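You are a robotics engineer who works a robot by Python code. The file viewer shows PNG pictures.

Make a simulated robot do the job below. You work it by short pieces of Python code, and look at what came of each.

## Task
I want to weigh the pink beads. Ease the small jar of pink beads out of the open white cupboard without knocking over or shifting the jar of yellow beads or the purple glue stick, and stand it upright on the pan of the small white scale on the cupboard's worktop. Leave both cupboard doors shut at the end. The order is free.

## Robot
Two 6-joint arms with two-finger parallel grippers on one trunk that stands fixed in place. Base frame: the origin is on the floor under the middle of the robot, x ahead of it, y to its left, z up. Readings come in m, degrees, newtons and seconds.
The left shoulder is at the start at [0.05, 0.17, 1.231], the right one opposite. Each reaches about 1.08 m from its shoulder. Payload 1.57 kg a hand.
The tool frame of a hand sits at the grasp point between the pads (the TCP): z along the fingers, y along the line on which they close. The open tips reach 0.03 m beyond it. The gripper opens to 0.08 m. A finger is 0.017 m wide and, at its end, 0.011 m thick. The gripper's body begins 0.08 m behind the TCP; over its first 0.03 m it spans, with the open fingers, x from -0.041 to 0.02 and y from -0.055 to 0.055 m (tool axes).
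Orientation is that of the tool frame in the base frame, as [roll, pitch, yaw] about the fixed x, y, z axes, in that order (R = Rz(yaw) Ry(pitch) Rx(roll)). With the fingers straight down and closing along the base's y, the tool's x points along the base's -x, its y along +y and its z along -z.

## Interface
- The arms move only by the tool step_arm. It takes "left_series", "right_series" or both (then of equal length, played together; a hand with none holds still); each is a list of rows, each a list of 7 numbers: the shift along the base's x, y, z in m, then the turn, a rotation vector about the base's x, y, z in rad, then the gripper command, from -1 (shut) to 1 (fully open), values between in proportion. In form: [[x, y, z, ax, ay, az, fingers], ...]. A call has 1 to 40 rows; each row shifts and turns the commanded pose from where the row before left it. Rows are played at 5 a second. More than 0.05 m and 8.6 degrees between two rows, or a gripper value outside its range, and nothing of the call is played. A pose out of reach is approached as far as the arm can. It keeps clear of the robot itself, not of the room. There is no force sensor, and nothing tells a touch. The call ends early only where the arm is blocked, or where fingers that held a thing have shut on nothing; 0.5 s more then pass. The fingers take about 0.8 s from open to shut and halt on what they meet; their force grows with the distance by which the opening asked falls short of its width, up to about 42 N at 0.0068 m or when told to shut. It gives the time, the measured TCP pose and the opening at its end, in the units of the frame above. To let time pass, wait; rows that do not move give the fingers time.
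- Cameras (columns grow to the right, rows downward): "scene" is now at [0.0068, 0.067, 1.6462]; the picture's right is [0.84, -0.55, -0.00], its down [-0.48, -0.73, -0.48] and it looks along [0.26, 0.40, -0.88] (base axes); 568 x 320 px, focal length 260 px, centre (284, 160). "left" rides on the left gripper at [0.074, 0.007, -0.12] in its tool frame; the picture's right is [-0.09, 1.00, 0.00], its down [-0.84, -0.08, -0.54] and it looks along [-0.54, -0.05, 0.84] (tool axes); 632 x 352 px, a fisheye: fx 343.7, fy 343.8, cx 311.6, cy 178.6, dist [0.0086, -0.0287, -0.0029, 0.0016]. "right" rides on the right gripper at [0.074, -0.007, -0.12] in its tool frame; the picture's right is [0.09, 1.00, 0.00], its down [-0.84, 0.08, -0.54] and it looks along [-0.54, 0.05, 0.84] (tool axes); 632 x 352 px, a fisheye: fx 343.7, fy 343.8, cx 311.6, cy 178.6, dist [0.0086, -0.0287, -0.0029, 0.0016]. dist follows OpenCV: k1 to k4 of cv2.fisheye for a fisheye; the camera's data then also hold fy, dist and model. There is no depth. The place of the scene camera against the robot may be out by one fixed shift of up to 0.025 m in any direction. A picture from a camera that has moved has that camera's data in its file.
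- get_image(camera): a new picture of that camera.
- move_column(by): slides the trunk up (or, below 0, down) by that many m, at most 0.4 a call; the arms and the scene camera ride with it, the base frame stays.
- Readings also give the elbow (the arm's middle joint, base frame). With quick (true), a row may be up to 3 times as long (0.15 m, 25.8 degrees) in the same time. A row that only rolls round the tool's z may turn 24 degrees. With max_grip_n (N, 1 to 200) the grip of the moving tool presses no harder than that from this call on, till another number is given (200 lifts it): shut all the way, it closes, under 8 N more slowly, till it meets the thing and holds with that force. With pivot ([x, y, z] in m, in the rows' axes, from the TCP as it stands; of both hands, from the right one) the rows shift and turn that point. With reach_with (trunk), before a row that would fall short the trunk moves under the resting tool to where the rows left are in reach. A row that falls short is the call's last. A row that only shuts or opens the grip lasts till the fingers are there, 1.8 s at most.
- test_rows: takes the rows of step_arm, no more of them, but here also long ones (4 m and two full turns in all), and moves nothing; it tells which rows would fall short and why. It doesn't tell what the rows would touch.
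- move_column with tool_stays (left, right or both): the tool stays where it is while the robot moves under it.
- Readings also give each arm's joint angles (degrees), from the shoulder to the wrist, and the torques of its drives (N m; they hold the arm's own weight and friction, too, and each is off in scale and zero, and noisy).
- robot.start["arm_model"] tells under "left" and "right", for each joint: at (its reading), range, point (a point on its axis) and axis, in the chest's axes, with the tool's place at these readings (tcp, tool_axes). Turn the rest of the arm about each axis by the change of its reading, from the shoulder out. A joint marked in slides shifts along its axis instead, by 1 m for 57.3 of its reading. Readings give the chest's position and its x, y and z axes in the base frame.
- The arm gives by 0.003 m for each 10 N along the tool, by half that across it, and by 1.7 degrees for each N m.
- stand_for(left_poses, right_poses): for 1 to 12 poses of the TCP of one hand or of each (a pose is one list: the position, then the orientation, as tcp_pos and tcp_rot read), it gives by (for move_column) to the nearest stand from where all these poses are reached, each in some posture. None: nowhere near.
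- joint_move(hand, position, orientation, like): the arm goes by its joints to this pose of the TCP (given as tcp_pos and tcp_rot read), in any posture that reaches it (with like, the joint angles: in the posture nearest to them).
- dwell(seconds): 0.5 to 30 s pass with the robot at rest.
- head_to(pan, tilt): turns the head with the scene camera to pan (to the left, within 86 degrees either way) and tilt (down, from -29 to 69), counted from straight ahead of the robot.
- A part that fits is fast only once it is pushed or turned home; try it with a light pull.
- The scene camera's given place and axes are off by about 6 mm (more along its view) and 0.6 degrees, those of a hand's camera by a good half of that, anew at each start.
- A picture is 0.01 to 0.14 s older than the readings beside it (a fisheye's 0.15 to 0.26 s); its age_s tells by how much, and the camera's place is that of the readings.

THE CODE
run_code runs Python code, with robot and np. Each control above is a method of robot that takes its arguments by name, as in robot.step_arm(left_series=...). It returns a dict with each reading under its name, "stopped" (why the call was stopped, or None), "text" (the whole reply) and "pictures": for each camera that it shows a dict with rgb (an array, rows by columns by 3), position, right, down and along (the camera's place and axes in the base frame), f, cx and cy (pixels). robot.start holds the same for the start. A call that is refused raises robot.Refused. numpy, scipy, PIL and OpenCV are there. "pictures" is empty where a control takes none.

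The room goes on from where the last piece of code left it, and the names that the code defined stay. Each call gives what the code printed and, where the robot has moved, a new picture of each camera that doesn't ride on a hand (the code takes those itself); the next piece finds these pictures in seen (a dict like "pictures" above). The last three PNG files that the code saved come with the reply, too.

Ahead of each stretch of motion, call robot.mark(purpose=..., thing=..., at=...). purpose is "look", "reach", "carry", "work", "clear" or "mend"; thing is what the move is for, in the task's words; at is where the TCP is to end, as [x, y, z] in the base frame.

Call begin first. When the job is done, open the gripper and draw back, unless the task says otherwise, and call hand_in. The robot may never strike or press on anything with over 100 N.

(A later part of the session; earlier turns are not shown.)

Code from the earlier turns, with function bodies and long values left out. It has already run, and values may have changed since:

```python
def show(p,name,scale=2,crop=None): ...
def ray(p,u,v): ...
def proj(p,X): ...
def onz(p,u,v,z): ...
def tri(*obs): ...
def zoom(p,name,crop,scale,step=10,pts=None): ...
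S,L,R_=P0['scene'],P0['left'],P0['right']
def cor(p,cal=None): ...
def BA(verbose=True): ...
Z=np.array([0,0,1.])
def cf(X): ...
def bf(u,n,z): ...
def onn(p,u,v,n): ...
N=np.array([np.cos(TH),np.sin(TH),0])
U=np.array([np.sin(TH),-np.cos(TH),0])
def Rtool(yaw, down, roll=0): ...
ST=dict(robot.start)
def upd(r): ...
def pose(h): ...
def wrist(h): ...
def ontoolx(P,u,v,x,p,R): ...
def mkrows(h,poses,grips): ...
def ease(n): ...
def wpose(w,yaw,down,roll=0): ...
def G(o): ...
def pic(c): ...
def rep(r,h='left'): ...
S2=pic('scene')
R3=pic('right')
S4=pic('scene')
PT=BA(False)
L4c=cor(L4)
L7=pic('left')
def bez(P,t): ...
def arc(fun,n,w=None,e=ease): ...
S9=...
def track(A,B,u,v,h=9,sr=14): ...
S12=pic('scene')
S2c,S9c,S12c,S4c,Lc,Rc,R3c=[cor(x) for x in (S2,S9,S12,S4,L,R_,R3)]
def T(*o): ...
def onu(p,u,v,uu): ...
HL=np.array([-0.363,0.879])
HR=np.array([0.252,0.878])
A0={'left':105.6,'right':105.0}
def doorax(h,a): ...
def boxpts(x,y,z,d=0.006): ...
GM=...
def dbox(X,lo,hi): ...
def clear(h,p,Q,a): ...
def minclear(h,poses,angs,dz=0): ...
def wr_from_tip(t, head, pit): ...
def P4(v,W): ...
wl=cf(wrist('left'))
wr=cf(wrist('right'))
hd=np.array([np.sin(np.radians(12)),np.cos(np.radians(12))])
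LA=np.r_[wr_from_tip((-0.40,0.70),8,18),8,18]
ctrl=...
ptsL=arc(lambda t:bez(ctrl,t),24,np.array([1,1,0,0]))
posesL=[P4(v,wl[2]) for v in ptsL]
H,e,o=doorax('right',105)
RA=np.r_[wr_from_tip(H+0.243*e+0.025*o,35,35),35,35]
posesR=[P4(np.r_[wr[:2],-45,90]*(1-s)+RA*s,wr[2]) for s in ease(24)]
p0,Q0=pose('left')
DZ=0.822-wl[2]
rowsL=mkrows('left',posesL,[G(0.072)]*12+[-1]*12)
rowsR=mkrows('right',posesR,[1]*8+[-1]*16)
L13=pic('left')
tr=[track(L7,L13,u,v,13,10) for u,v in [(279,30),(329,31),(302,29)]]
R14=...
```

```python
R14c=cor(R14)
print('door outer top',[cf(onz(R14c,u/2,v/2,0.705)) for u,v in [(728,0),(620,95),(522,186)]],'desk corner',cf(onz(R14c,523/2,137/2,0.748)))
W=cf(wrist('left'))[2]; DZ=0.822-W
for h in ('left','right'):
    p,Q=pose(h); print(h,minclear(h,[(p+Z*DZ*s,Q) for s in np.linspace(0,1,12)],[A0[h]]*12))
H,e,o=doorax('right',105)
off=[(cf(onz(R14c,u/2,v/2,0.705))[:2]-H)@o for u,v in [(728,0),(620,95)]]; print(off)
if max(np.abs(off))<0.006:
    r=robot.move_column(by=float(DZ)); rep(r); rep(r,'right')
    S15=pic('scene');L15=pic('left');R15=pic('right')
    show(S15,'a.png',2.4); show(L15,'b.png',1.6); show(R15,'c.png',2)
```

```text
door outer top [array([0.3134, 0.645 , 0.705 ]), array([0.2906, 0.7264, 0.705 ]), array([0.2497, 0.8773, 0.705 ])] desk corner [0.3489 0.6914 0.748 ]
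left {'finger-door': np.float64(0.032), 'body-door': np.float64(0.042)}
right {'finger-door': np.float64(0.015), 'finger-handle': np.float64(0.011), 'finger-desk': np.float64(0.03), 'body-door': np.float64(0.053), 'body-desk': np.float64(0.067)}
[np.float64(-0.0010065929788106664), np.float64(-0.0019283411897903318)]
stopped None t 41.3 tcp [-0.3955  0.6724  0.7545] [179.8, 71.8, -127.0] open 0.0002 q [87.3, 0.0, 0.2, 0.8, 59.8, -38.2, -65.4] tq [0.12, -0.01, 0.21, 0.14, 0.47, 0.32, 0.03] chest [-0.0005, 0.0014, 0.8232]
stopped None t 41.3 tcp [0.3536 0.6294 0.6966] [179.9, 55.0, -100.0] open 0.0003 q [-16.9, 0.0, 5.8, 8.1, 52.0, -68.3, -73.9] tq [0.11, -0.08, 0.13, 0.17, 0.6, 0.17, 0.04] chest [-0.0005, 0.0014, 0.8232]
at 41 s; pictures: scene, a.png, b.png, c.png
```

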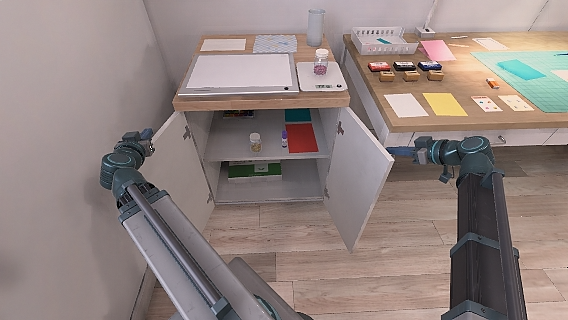

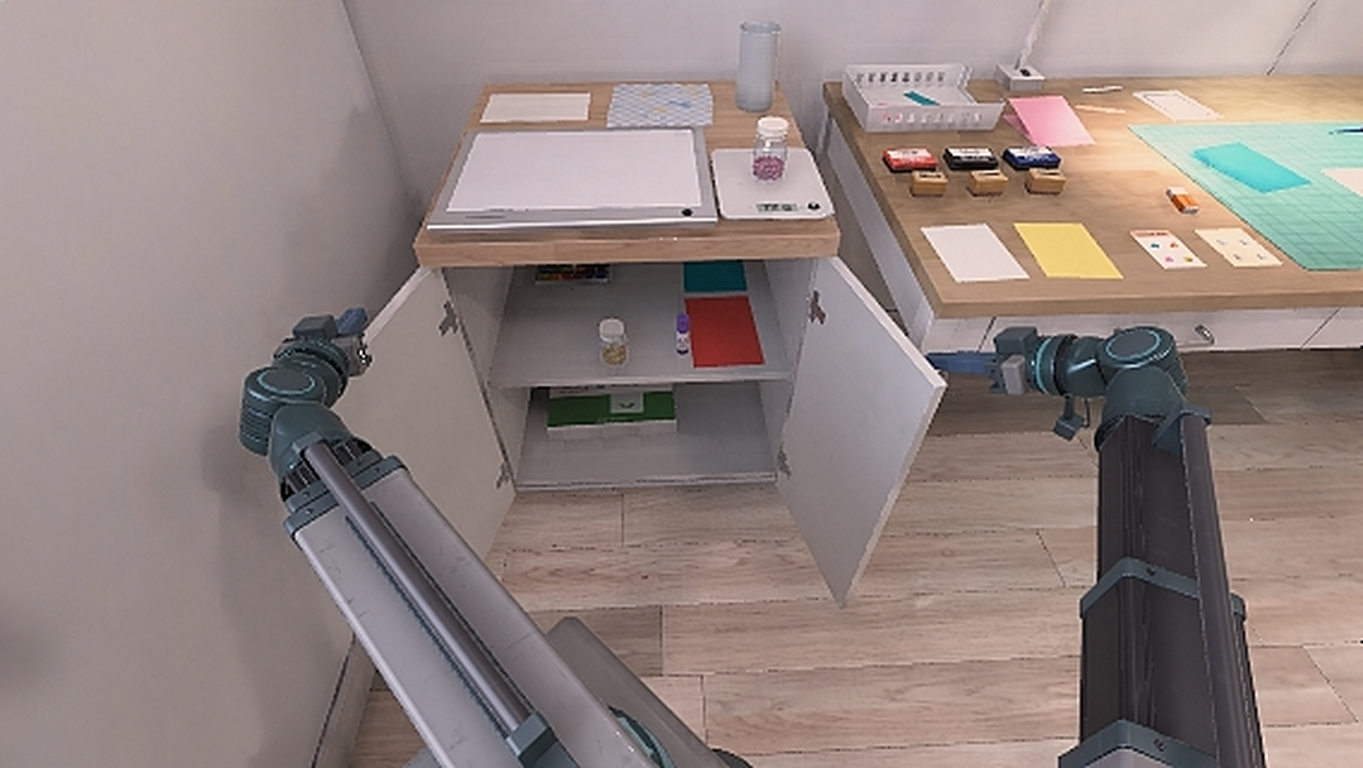

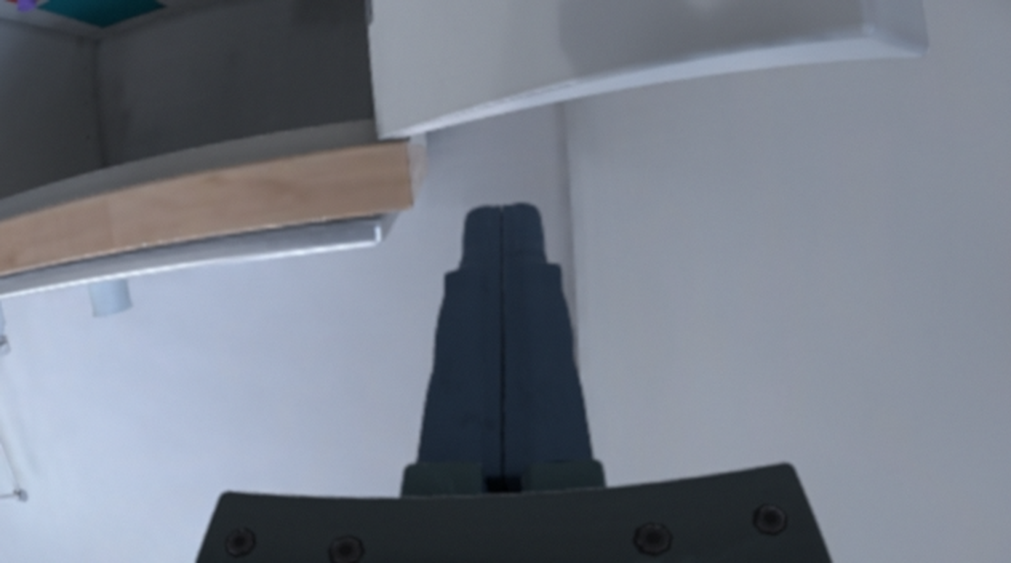

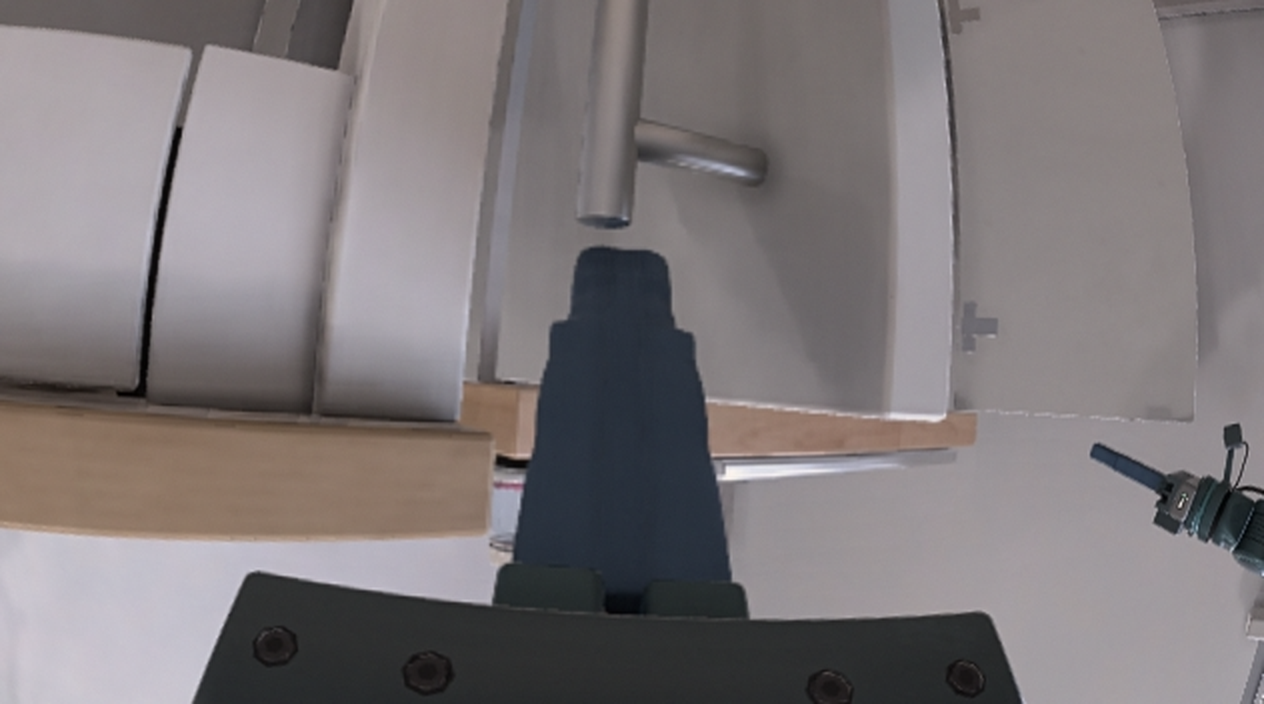

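```python
WL=cf(wrist('left'))[2];WR=cf(wrist('right'))[2]; WW={'left':WL,'right':WR}
def tip_pose(h,t,head,pit): return P4(np.r_[wr_from_tip(t,head,pit),head,pit],WW[h])
def push_pose(h,a,r,head,pit,gap=0):
    H,e,o=doorax(h,a); t=H+r*e
    p,Q=tip_pose(h,t,head,pit); X=Q.apply(GM['finger'])+p; X=X[X[:,2]<0.705]; m=((np.c_[X@U,X@N]-H)@o).min()
    return tip_pose(h,t+(gap-m)*o,head,pit)
def sm(x): x=np.clip(x,0,1); return x*x*(3-2*x)
def sweep(h,s):
    a=(A0[h]+3.5)*(1-s); r=0.243-0.023*sm(s/0.6); pit=35+9*sm((s-0.15)/0.7)
    head=35-23*sm(s) if h=='right' else float(bez([-10,-36,-30,-12],s))
    return push_pose(h,a,r,head,pit),min(a,A0[h])
p,Q=pose('left'); t0=cf(p+Q.apply([0,0,.03]))[:2]
(p1,Q1),_=sweep('left',0); t1=cf(p1+Q1.apply([0,0,.03]))[:2]; print(t0,t1)
ctrl=[np.r_[t0,8,18.2],np.r_[t1+[-0.005,0.012],-3,18.2],np.r_[t1+[-0.008,0],-9,22],np.r_[t1,-10,35]]
dip=[tip_pose('left',v[:2],v[2],v[3]) for v in [bez(ctrl,s) for s in ease(9)]]
dipf=[tip_pose('left',v[:2],v[2],v[3]) for v in [bez(ctrl,s) for s in ease(40)]]
print('dip',minclear('left',dipf,[105.6]*40))
NS=26
SW={h:[sweep(h,s) for s in ease(NS)] for h in ('left','right')}
for h in SW:
    print(h,minclear(h,[x[0] for x in SW[h]],[x[1] for x in SW[h]]),'end',cf(SW[h][-1][0][0]))
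print('rho',[round(float(np.linalg.norm(cf(p-Q.apply([0,0,.22]))[:2]-[-0.085,0.156])),3) for p,Q in dip+[x[0] for x in SW['left']]])
print('right start',cf(sweep('right',0)[0][0]),cf(pose('right')[0]))
rl=mkrows('left',dip+[x[0] for x in SW['left']],-1); rr=[[0,0,0,0,0,0,-1]]*9+mkrows('right',[x[0] for x in SW['right']],-1)
for x in (rl,rr): print(np.linalg.norm(np.array(x)[:,:3],axis=1).max(),np.degrees(np.linalg.norm(np.array(x)[:,3:6],axis=1).max()))
print(robot.test_rows(left_series=rl,right_series=rr)['text'])
# neighbours unchanged?
S15c=cor(S15); zoom(S15c,'a.png',(240,120,325,165),14,step=5,pts=[PT['ylid'],PT['gluecapline'],PT['gluebot'],PT['redFR']])
```

```text
[-0.3996  0.7006] [-0.4631  0.6565]
dip {'finger-door': np.float64(0.018), 'finger-handle': np.float64(0.011), 'body-door': np.float64(0.037), 'body-sill': np.float64(0.04)}
left {'finger-door': np.float64(-0.0), 'finger-handle': np.float64(0.01), 'finger-top': np.float64(0.012), 'body-door': np.float64(0.037), 'body-handle': np.float64(0.066), 'body-top': np.float64(0.014), 'body-sill': np.float64(0.042)} end [-0.1475  0.8514  0.6704]
right {'finger-door': np.float64(-0.0), 'finger-handle': np.float64(0.012), 'finger-top': np.float64(0.013), 'finger-desk': np.float64(0.029), 'body-door': np.float64(0.048), 'body-handle': np.float64(0.063), 'body-top': np.float64(0.015), 'body-desk': np.float64(0.065)} end [0.0365 0.8504 0.67  ]
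rho [0.423, 0.436, 0.454, 0.474, 0.49, 0.501, 0.506, 0.509, 0.51, 0.509, 0.505, 0.499, 0.491, 0.482, 0.475, 0.467, 0.459, 0.451, 0.445, 0.441, 0.44, 0.441, 0.445, 0.452, 0.461, 0.472, 0.485, 0.498, 0.51, 0.521, 0.53, 0.538, 0.544, 0.548, 0.549]
right start [0.3532 0.6308 0.6966] [0.3536 0.6294 0.6966]
0.026786815811238554 4.237679135570333
0.026794755224503877 2.3676578873266765
every row is in reach
at 41 s; pictures: scene, a.png
```

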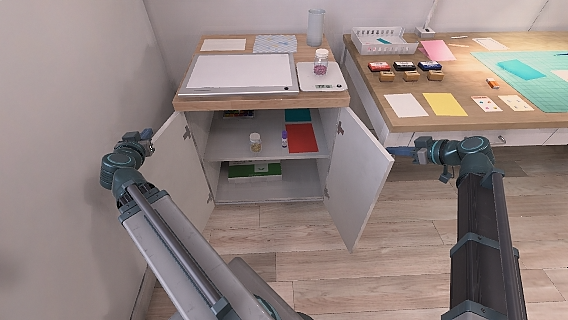

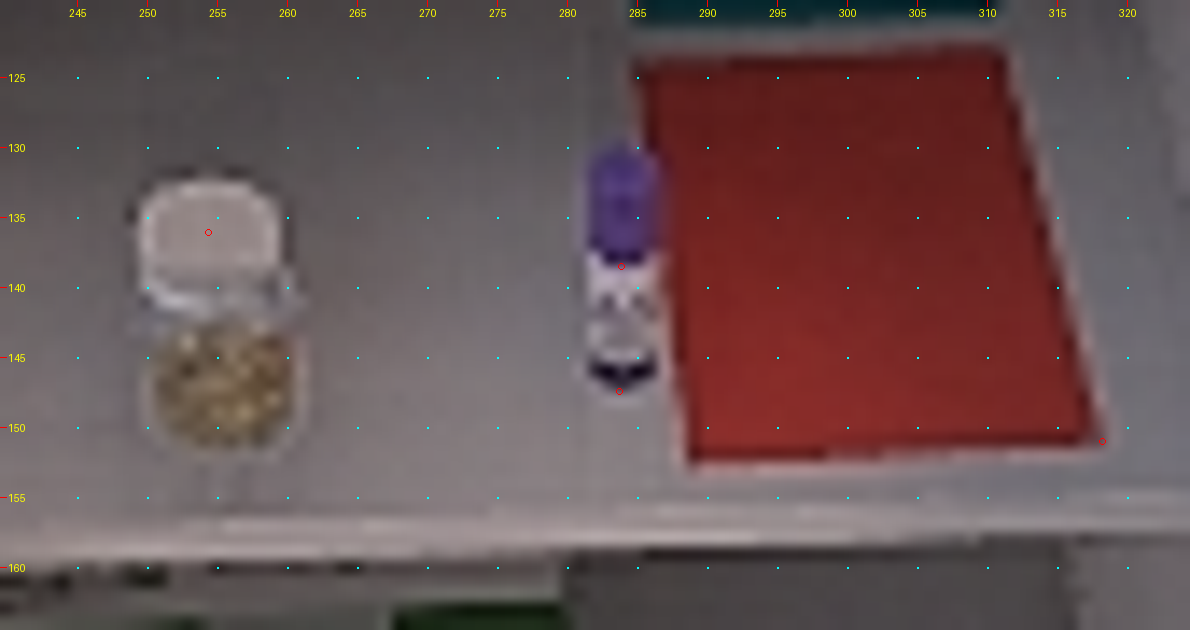

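```python
r=robot.step_arm(left_series=mkrows('left',dip,-1)); rep(r)
L16=pic('left'); show(L16,'c.png',1.3)
if r['stopped'] is None and np.linalg.norm(pose('left')[0]-dip[-1][0])<0.005:
    SW={h:[sweep(h,0.968*s)[0] for s in ease(25)] for h in ('left','right')}
    robot.mark(purpose='work',thing='both cupboard doors',at=[float(x) for x in sweep('left',1)[0][0]])
    r=robot.step_arm(left_series=mkrows('left',SW['left'],-1),right_series=mkrows('right',SW['right'],-1)); rep(r); rep(r,'right')
    S17=pic('scene');L17=pic('left');R17=pic('right')
    zoom(S17,'a.png',(150,40,400,220),5.5); show(L17,'b.png',2); show(R17,'c.png',2)
```

```text
stopped None t 43.5 tcp [-0.4694  0.6331  0.6965] [-179.8, 55.0, -144.8] open 0.0002 q [99.2, 0.0, 2.9, 3.5, 52.2, -69.2, -74.4] tq [-0.3, 0.0, 0.13, 0.03, 0.66, 0.29, 0.03] chest [-0.0006, 0.0015, 0.8232]
stopped None t 49.0 tcp [-0.1464  0.8375  0.6705] [-179.8, 46.1, -148.9] open 0.0002 q [55.7, 0.0, 3.6, 4.2, 23.5, -49.1, -33.5] tq [0.53, -0.02, -0.33, -0.29, 0.37, 0.57, -0.05] chest [-0.0003, 0.0019, 0.8232]
stopped None t 49.0 tcp [0.0364 0.838  0.6694] [-180.0, 46.1, -122.6] open 0.0003 q [-51.3, 0.0, 9.6, 11.7, 6.0, -44.1, -8.4] tq [0.22, -0.1, -0.31, -0.31, 0.09, 0.71, -0.02] chest [-0.0003, 0.0019, 0.8232]
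at 49 s; pictures: scene, a.png, b.png, c.png
```

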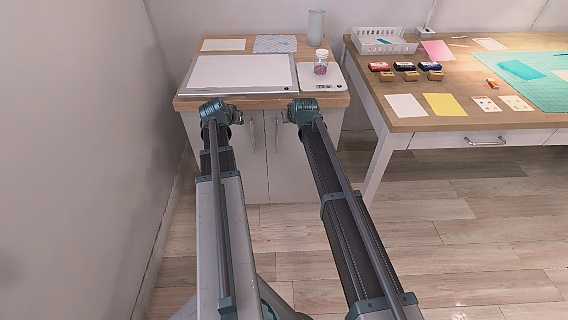

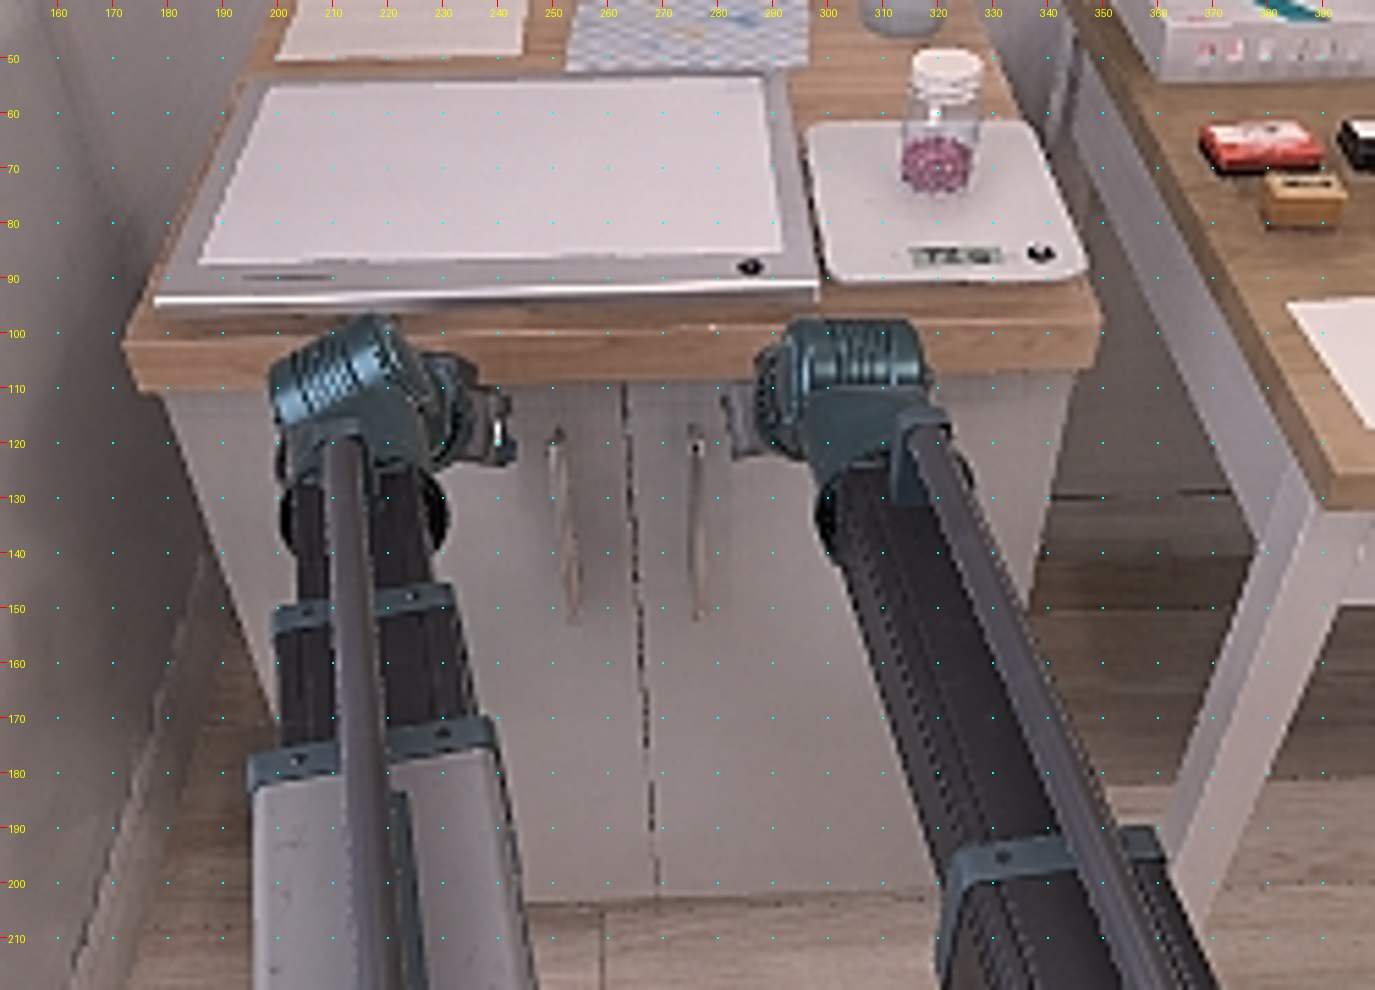

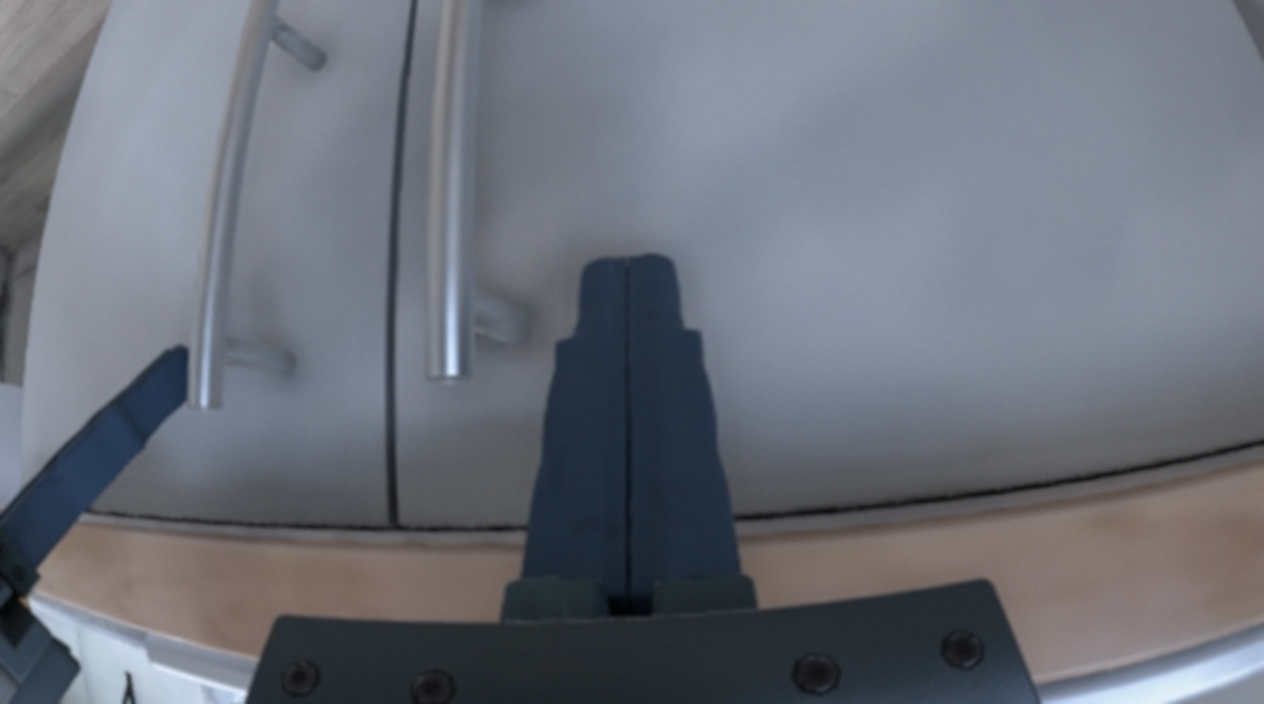

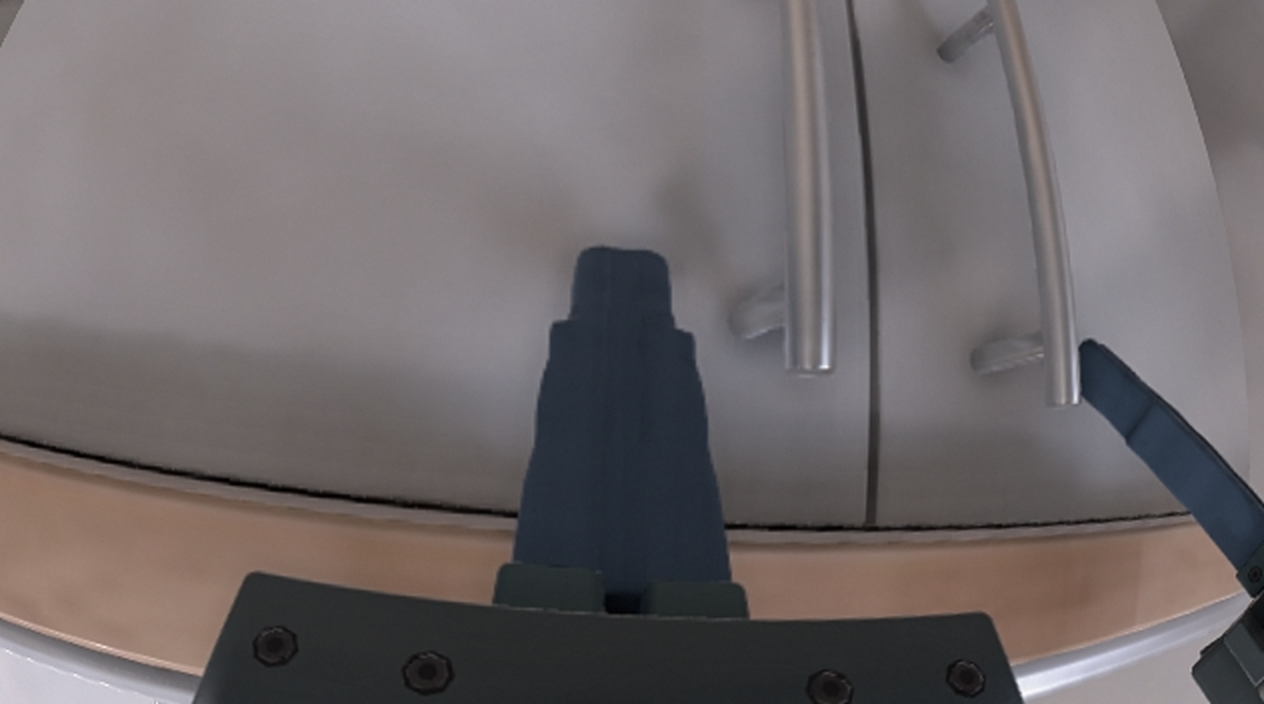

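```python
L17=pic('left');R17=pic('right');S17=pic('scene')
a,b,c=cor(L17),cor(R17),cor(S17)
print('seam top',T((a,395/2-.25,525/2-.25),(b,870/2-.25,526/2-.25)))
print('R bar top',T((a,204/2-.25,407/2-.25),(b,809/2-.25,372/2-.25)),'L bar top',T((a,448/2-.25,379/2-.25),(b,1064/2-.25,405/2-.25)))
print('R post',T((a,288/2-.25,362/2-.25),(b,746/2-.25,319/2-.25)),'L post',T((a,514/2-.25,326/2-.25),(b,979/2-.25,360/2-.25)))
zt=T((a,395/2-.25,528/2-.25),(b,870/2-.25,528/2-.25))[0][2]; print(zt)
print('L top edge',[cf(onz(a,u/2,v/2,zt))[:2] for u,v in [(395,528),(520,526),(745,517),(1000,487),(1260,441)]])
print('R top edge',[cf(onz(b,u/2,v/2,zt))[:2] for u,v in [(870,528),(735,526),(510,513),(250,484),(4,437)]])
print('worktop lower edge',[cf(onz(b,u/2,v/2,zt+0.001))[:2] for u,v in [(870,544),(510,531),(250,502),(4,453)]])
print('bottom edge',[cf(onn(c,u,v,0.879)) for u,v in [(246,203.5),(269,202.7),(317,200.8)]], 'open door hinge-end bottom',cf(onn(S9c,205,177.5,0.873)),cf(onn(S9c,328.5,173.5,0.873)))
```

```text
seam top (array([-0.0542,  0.8781,  0.7079]), [0.0003, 0.0003])
R bar top (array([-0.0068,  0.839 ,  0.6716]), [0.0001, 0.0001]) L bar top (array([-0.0999,  0.839 ,  0.6719]), [0.0004, 0.0004])
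R post (array([-0.0082,  0.8762,  0.651 ]), [0.0004, 0.0004]) L post (array([-0.0997,  0.8764,  0.6515]), [0.0001, 0.0001])
0.7086911601686752
L top edge [array([-0.0637,  0.8654]), array([-0.1021,  0.8702]), array([-0.1641,  0.8587]), array([-0.2261,  0.8709]), array([-0.2963,  0.8533])]
R top edge [array([-0.0589,  0.8841]), array([-0.0127,  0.8864]), array([0.0508, 0.8914]), array([0.1218, 0.8914]), array([0.2092, 0.893 ])]
worktop lower edge [array([-0.0203,  0.8317]), array([0.0568, 0.8388]), array([0.1078, 0.8397]), array([0.171 , 0.8414])]
bottom edge [array([-0.1786,  0.879 ,  0.0816]), array([-0.0549,  0.879 ,  0.0808]), array([0.2061, 0.879 , 0.0813])] open door hinge-end bottom [-0.3469  0.873   0.0795] [0.2385 0.873  0.0768]
at 49 s; pictures: none, as the robot has not moved
```

```python
ser={}
for h,d in (('left',-0.115*N-0.03*U),('right',-0.14*N+0.04*U)):
    p,Q=pose(h); ser[h]=mkrows(h,[(p+d*s,Q) for s in ease(10)],[-1]*5+[1]*5)
robot.mark(purpose='clear',thing='both cupboard doors',at=[float(x) for x in pose('left')[0]-0.115*N-0.03*U])
t=robot.test_rows(left_series=ser['left'],right_series=ser['right'])['text'];print(t)
if 'every row' in t:
    r=robot.step_arm(left_series=ser['left'],right_series=ser['right']); rep(r); rep(r,'right')
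    S18=pic('scene');L18=pic('left');R18=pic('right')
    chk=[bf(-0.0542,0.8781,0.7079),bf(-0.0068,0.839,0.6716),bf(-0.0999,0.839,0.6719)]
    zoom(S18,'a.png',(150,30,400,220),5.5); zoom(cor(L18),'b.png',(0,0,632,352),2,step=100,pts=chk); zoom(cor(R18),'c.png',(0,0,632,352),2,step=100,pts=chk)
```

```text
every row is in reach
stopped None t 51.9 tcp [-0.1778  0.7222  0.6708] [-179.7, 46.1, -148.9] open 0.0792 q [62.7, 0.0, 0.7, 1.2, 28.8, -52.2, -41.6] tq [-0.09, -0.01, 0.0, 0.18, 0.38, 0.5, 0.0] chest [-0.0005, 0.0017, 0.8232]
stopped None t 51.9 tcp [0.0771 0.6978 0.6706] [-179.8, 46.0, -123.1] open 0.0797 q [-49.2, 0.0, 5.5, 7.5, 7.7, -44.4, -10.9] tq [0.26, -0.11, 0.0, -0.23, 0.17, 0.74, -0.05] chest [-0.0005, 0.0017, 0.8232]
at 52 s; pictures: scene, a.png, b.png, c.png
```

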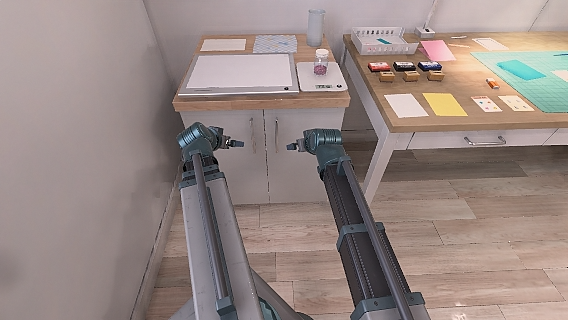

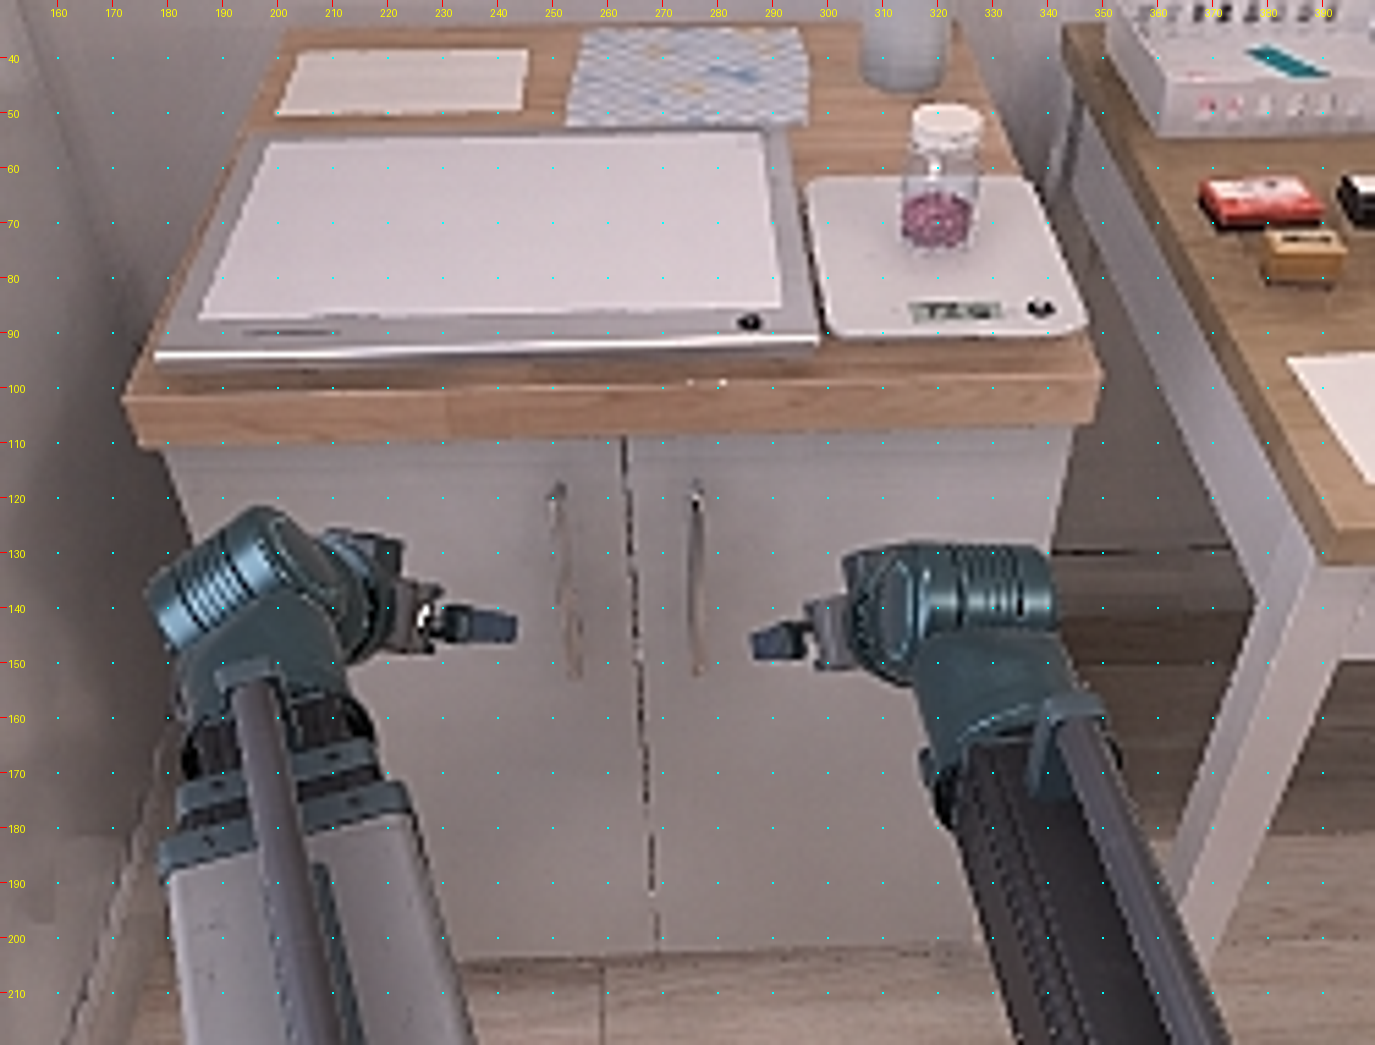

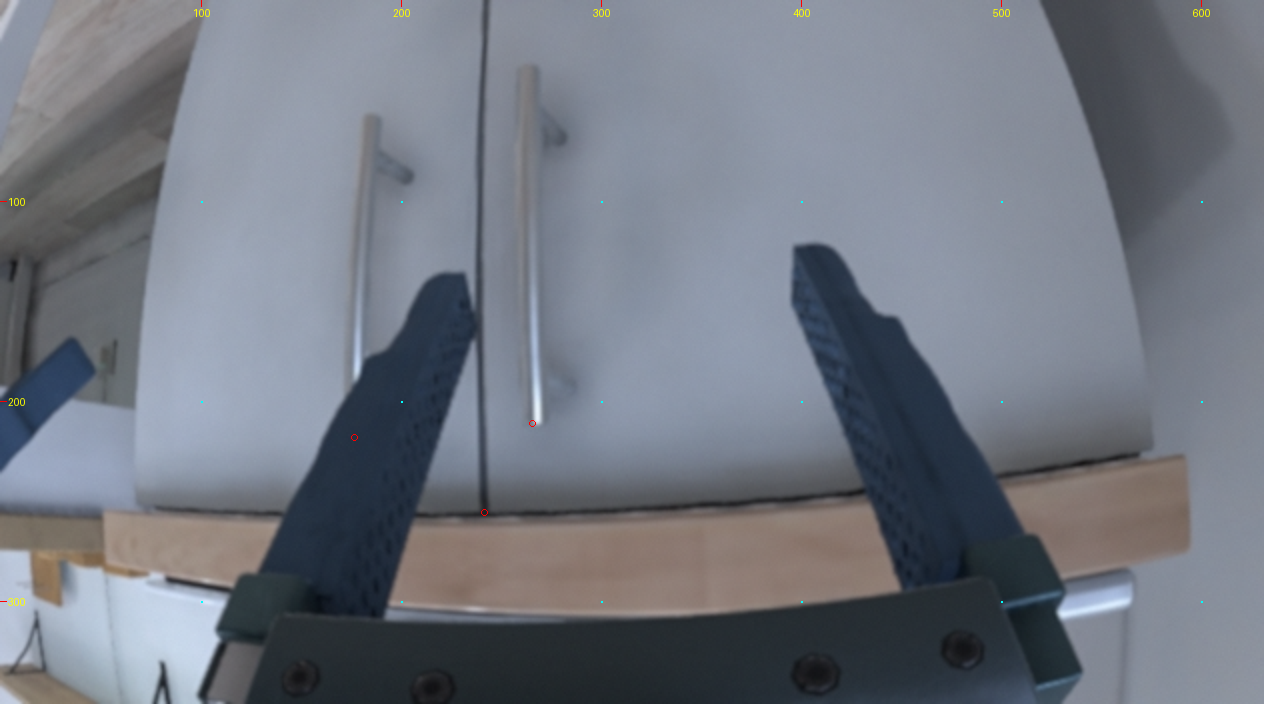

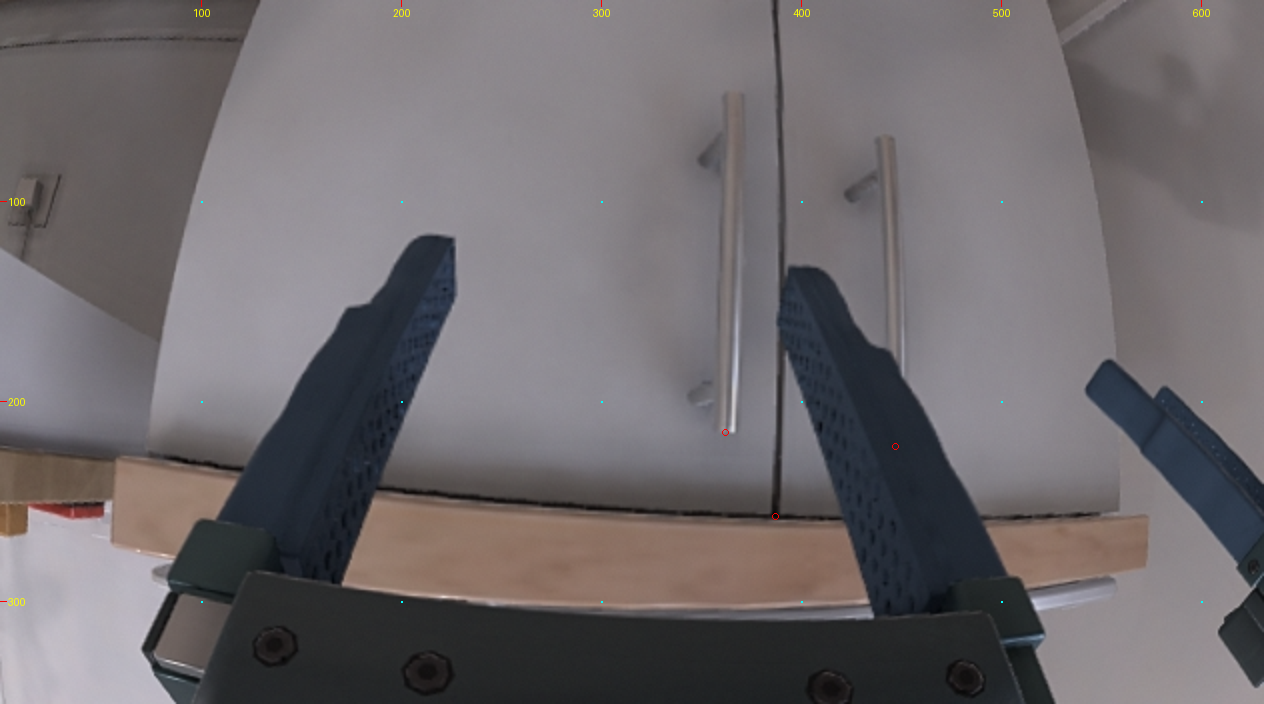

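```python
a,b=cor(L18),cor(R18)
for n,l,r_ in [('left corner',(1153,449),(1120,511)),('seam',(485,513),(776,516)),('right corner',(136,503),(147,452))]:
    print(n,T((a,l[0]/2-.5,l[1]/2-.5),(b,r_[0]/2-.5,r_[1]/2-.5)))
print('jar lid',cf(onz(cor(S18),321.6,51.3,0.854)))
```

```text
left corner (array([-0.3614,  0.8761,  0.7084]), [0.0007, 0.0007])
seam (array([-0.0545,  0.8778,  0.7081]), [0.0002, 0.0002])
right corner (array([0.2552, 0.8798, 0.7058]), [0.0007, 0.0007])
jar lid [0.1624 0.9848 0.854 ]
at 52 s; pictures: none, as the robot has not moved
```

Request:
hand_in()

```text
Handed in.
```

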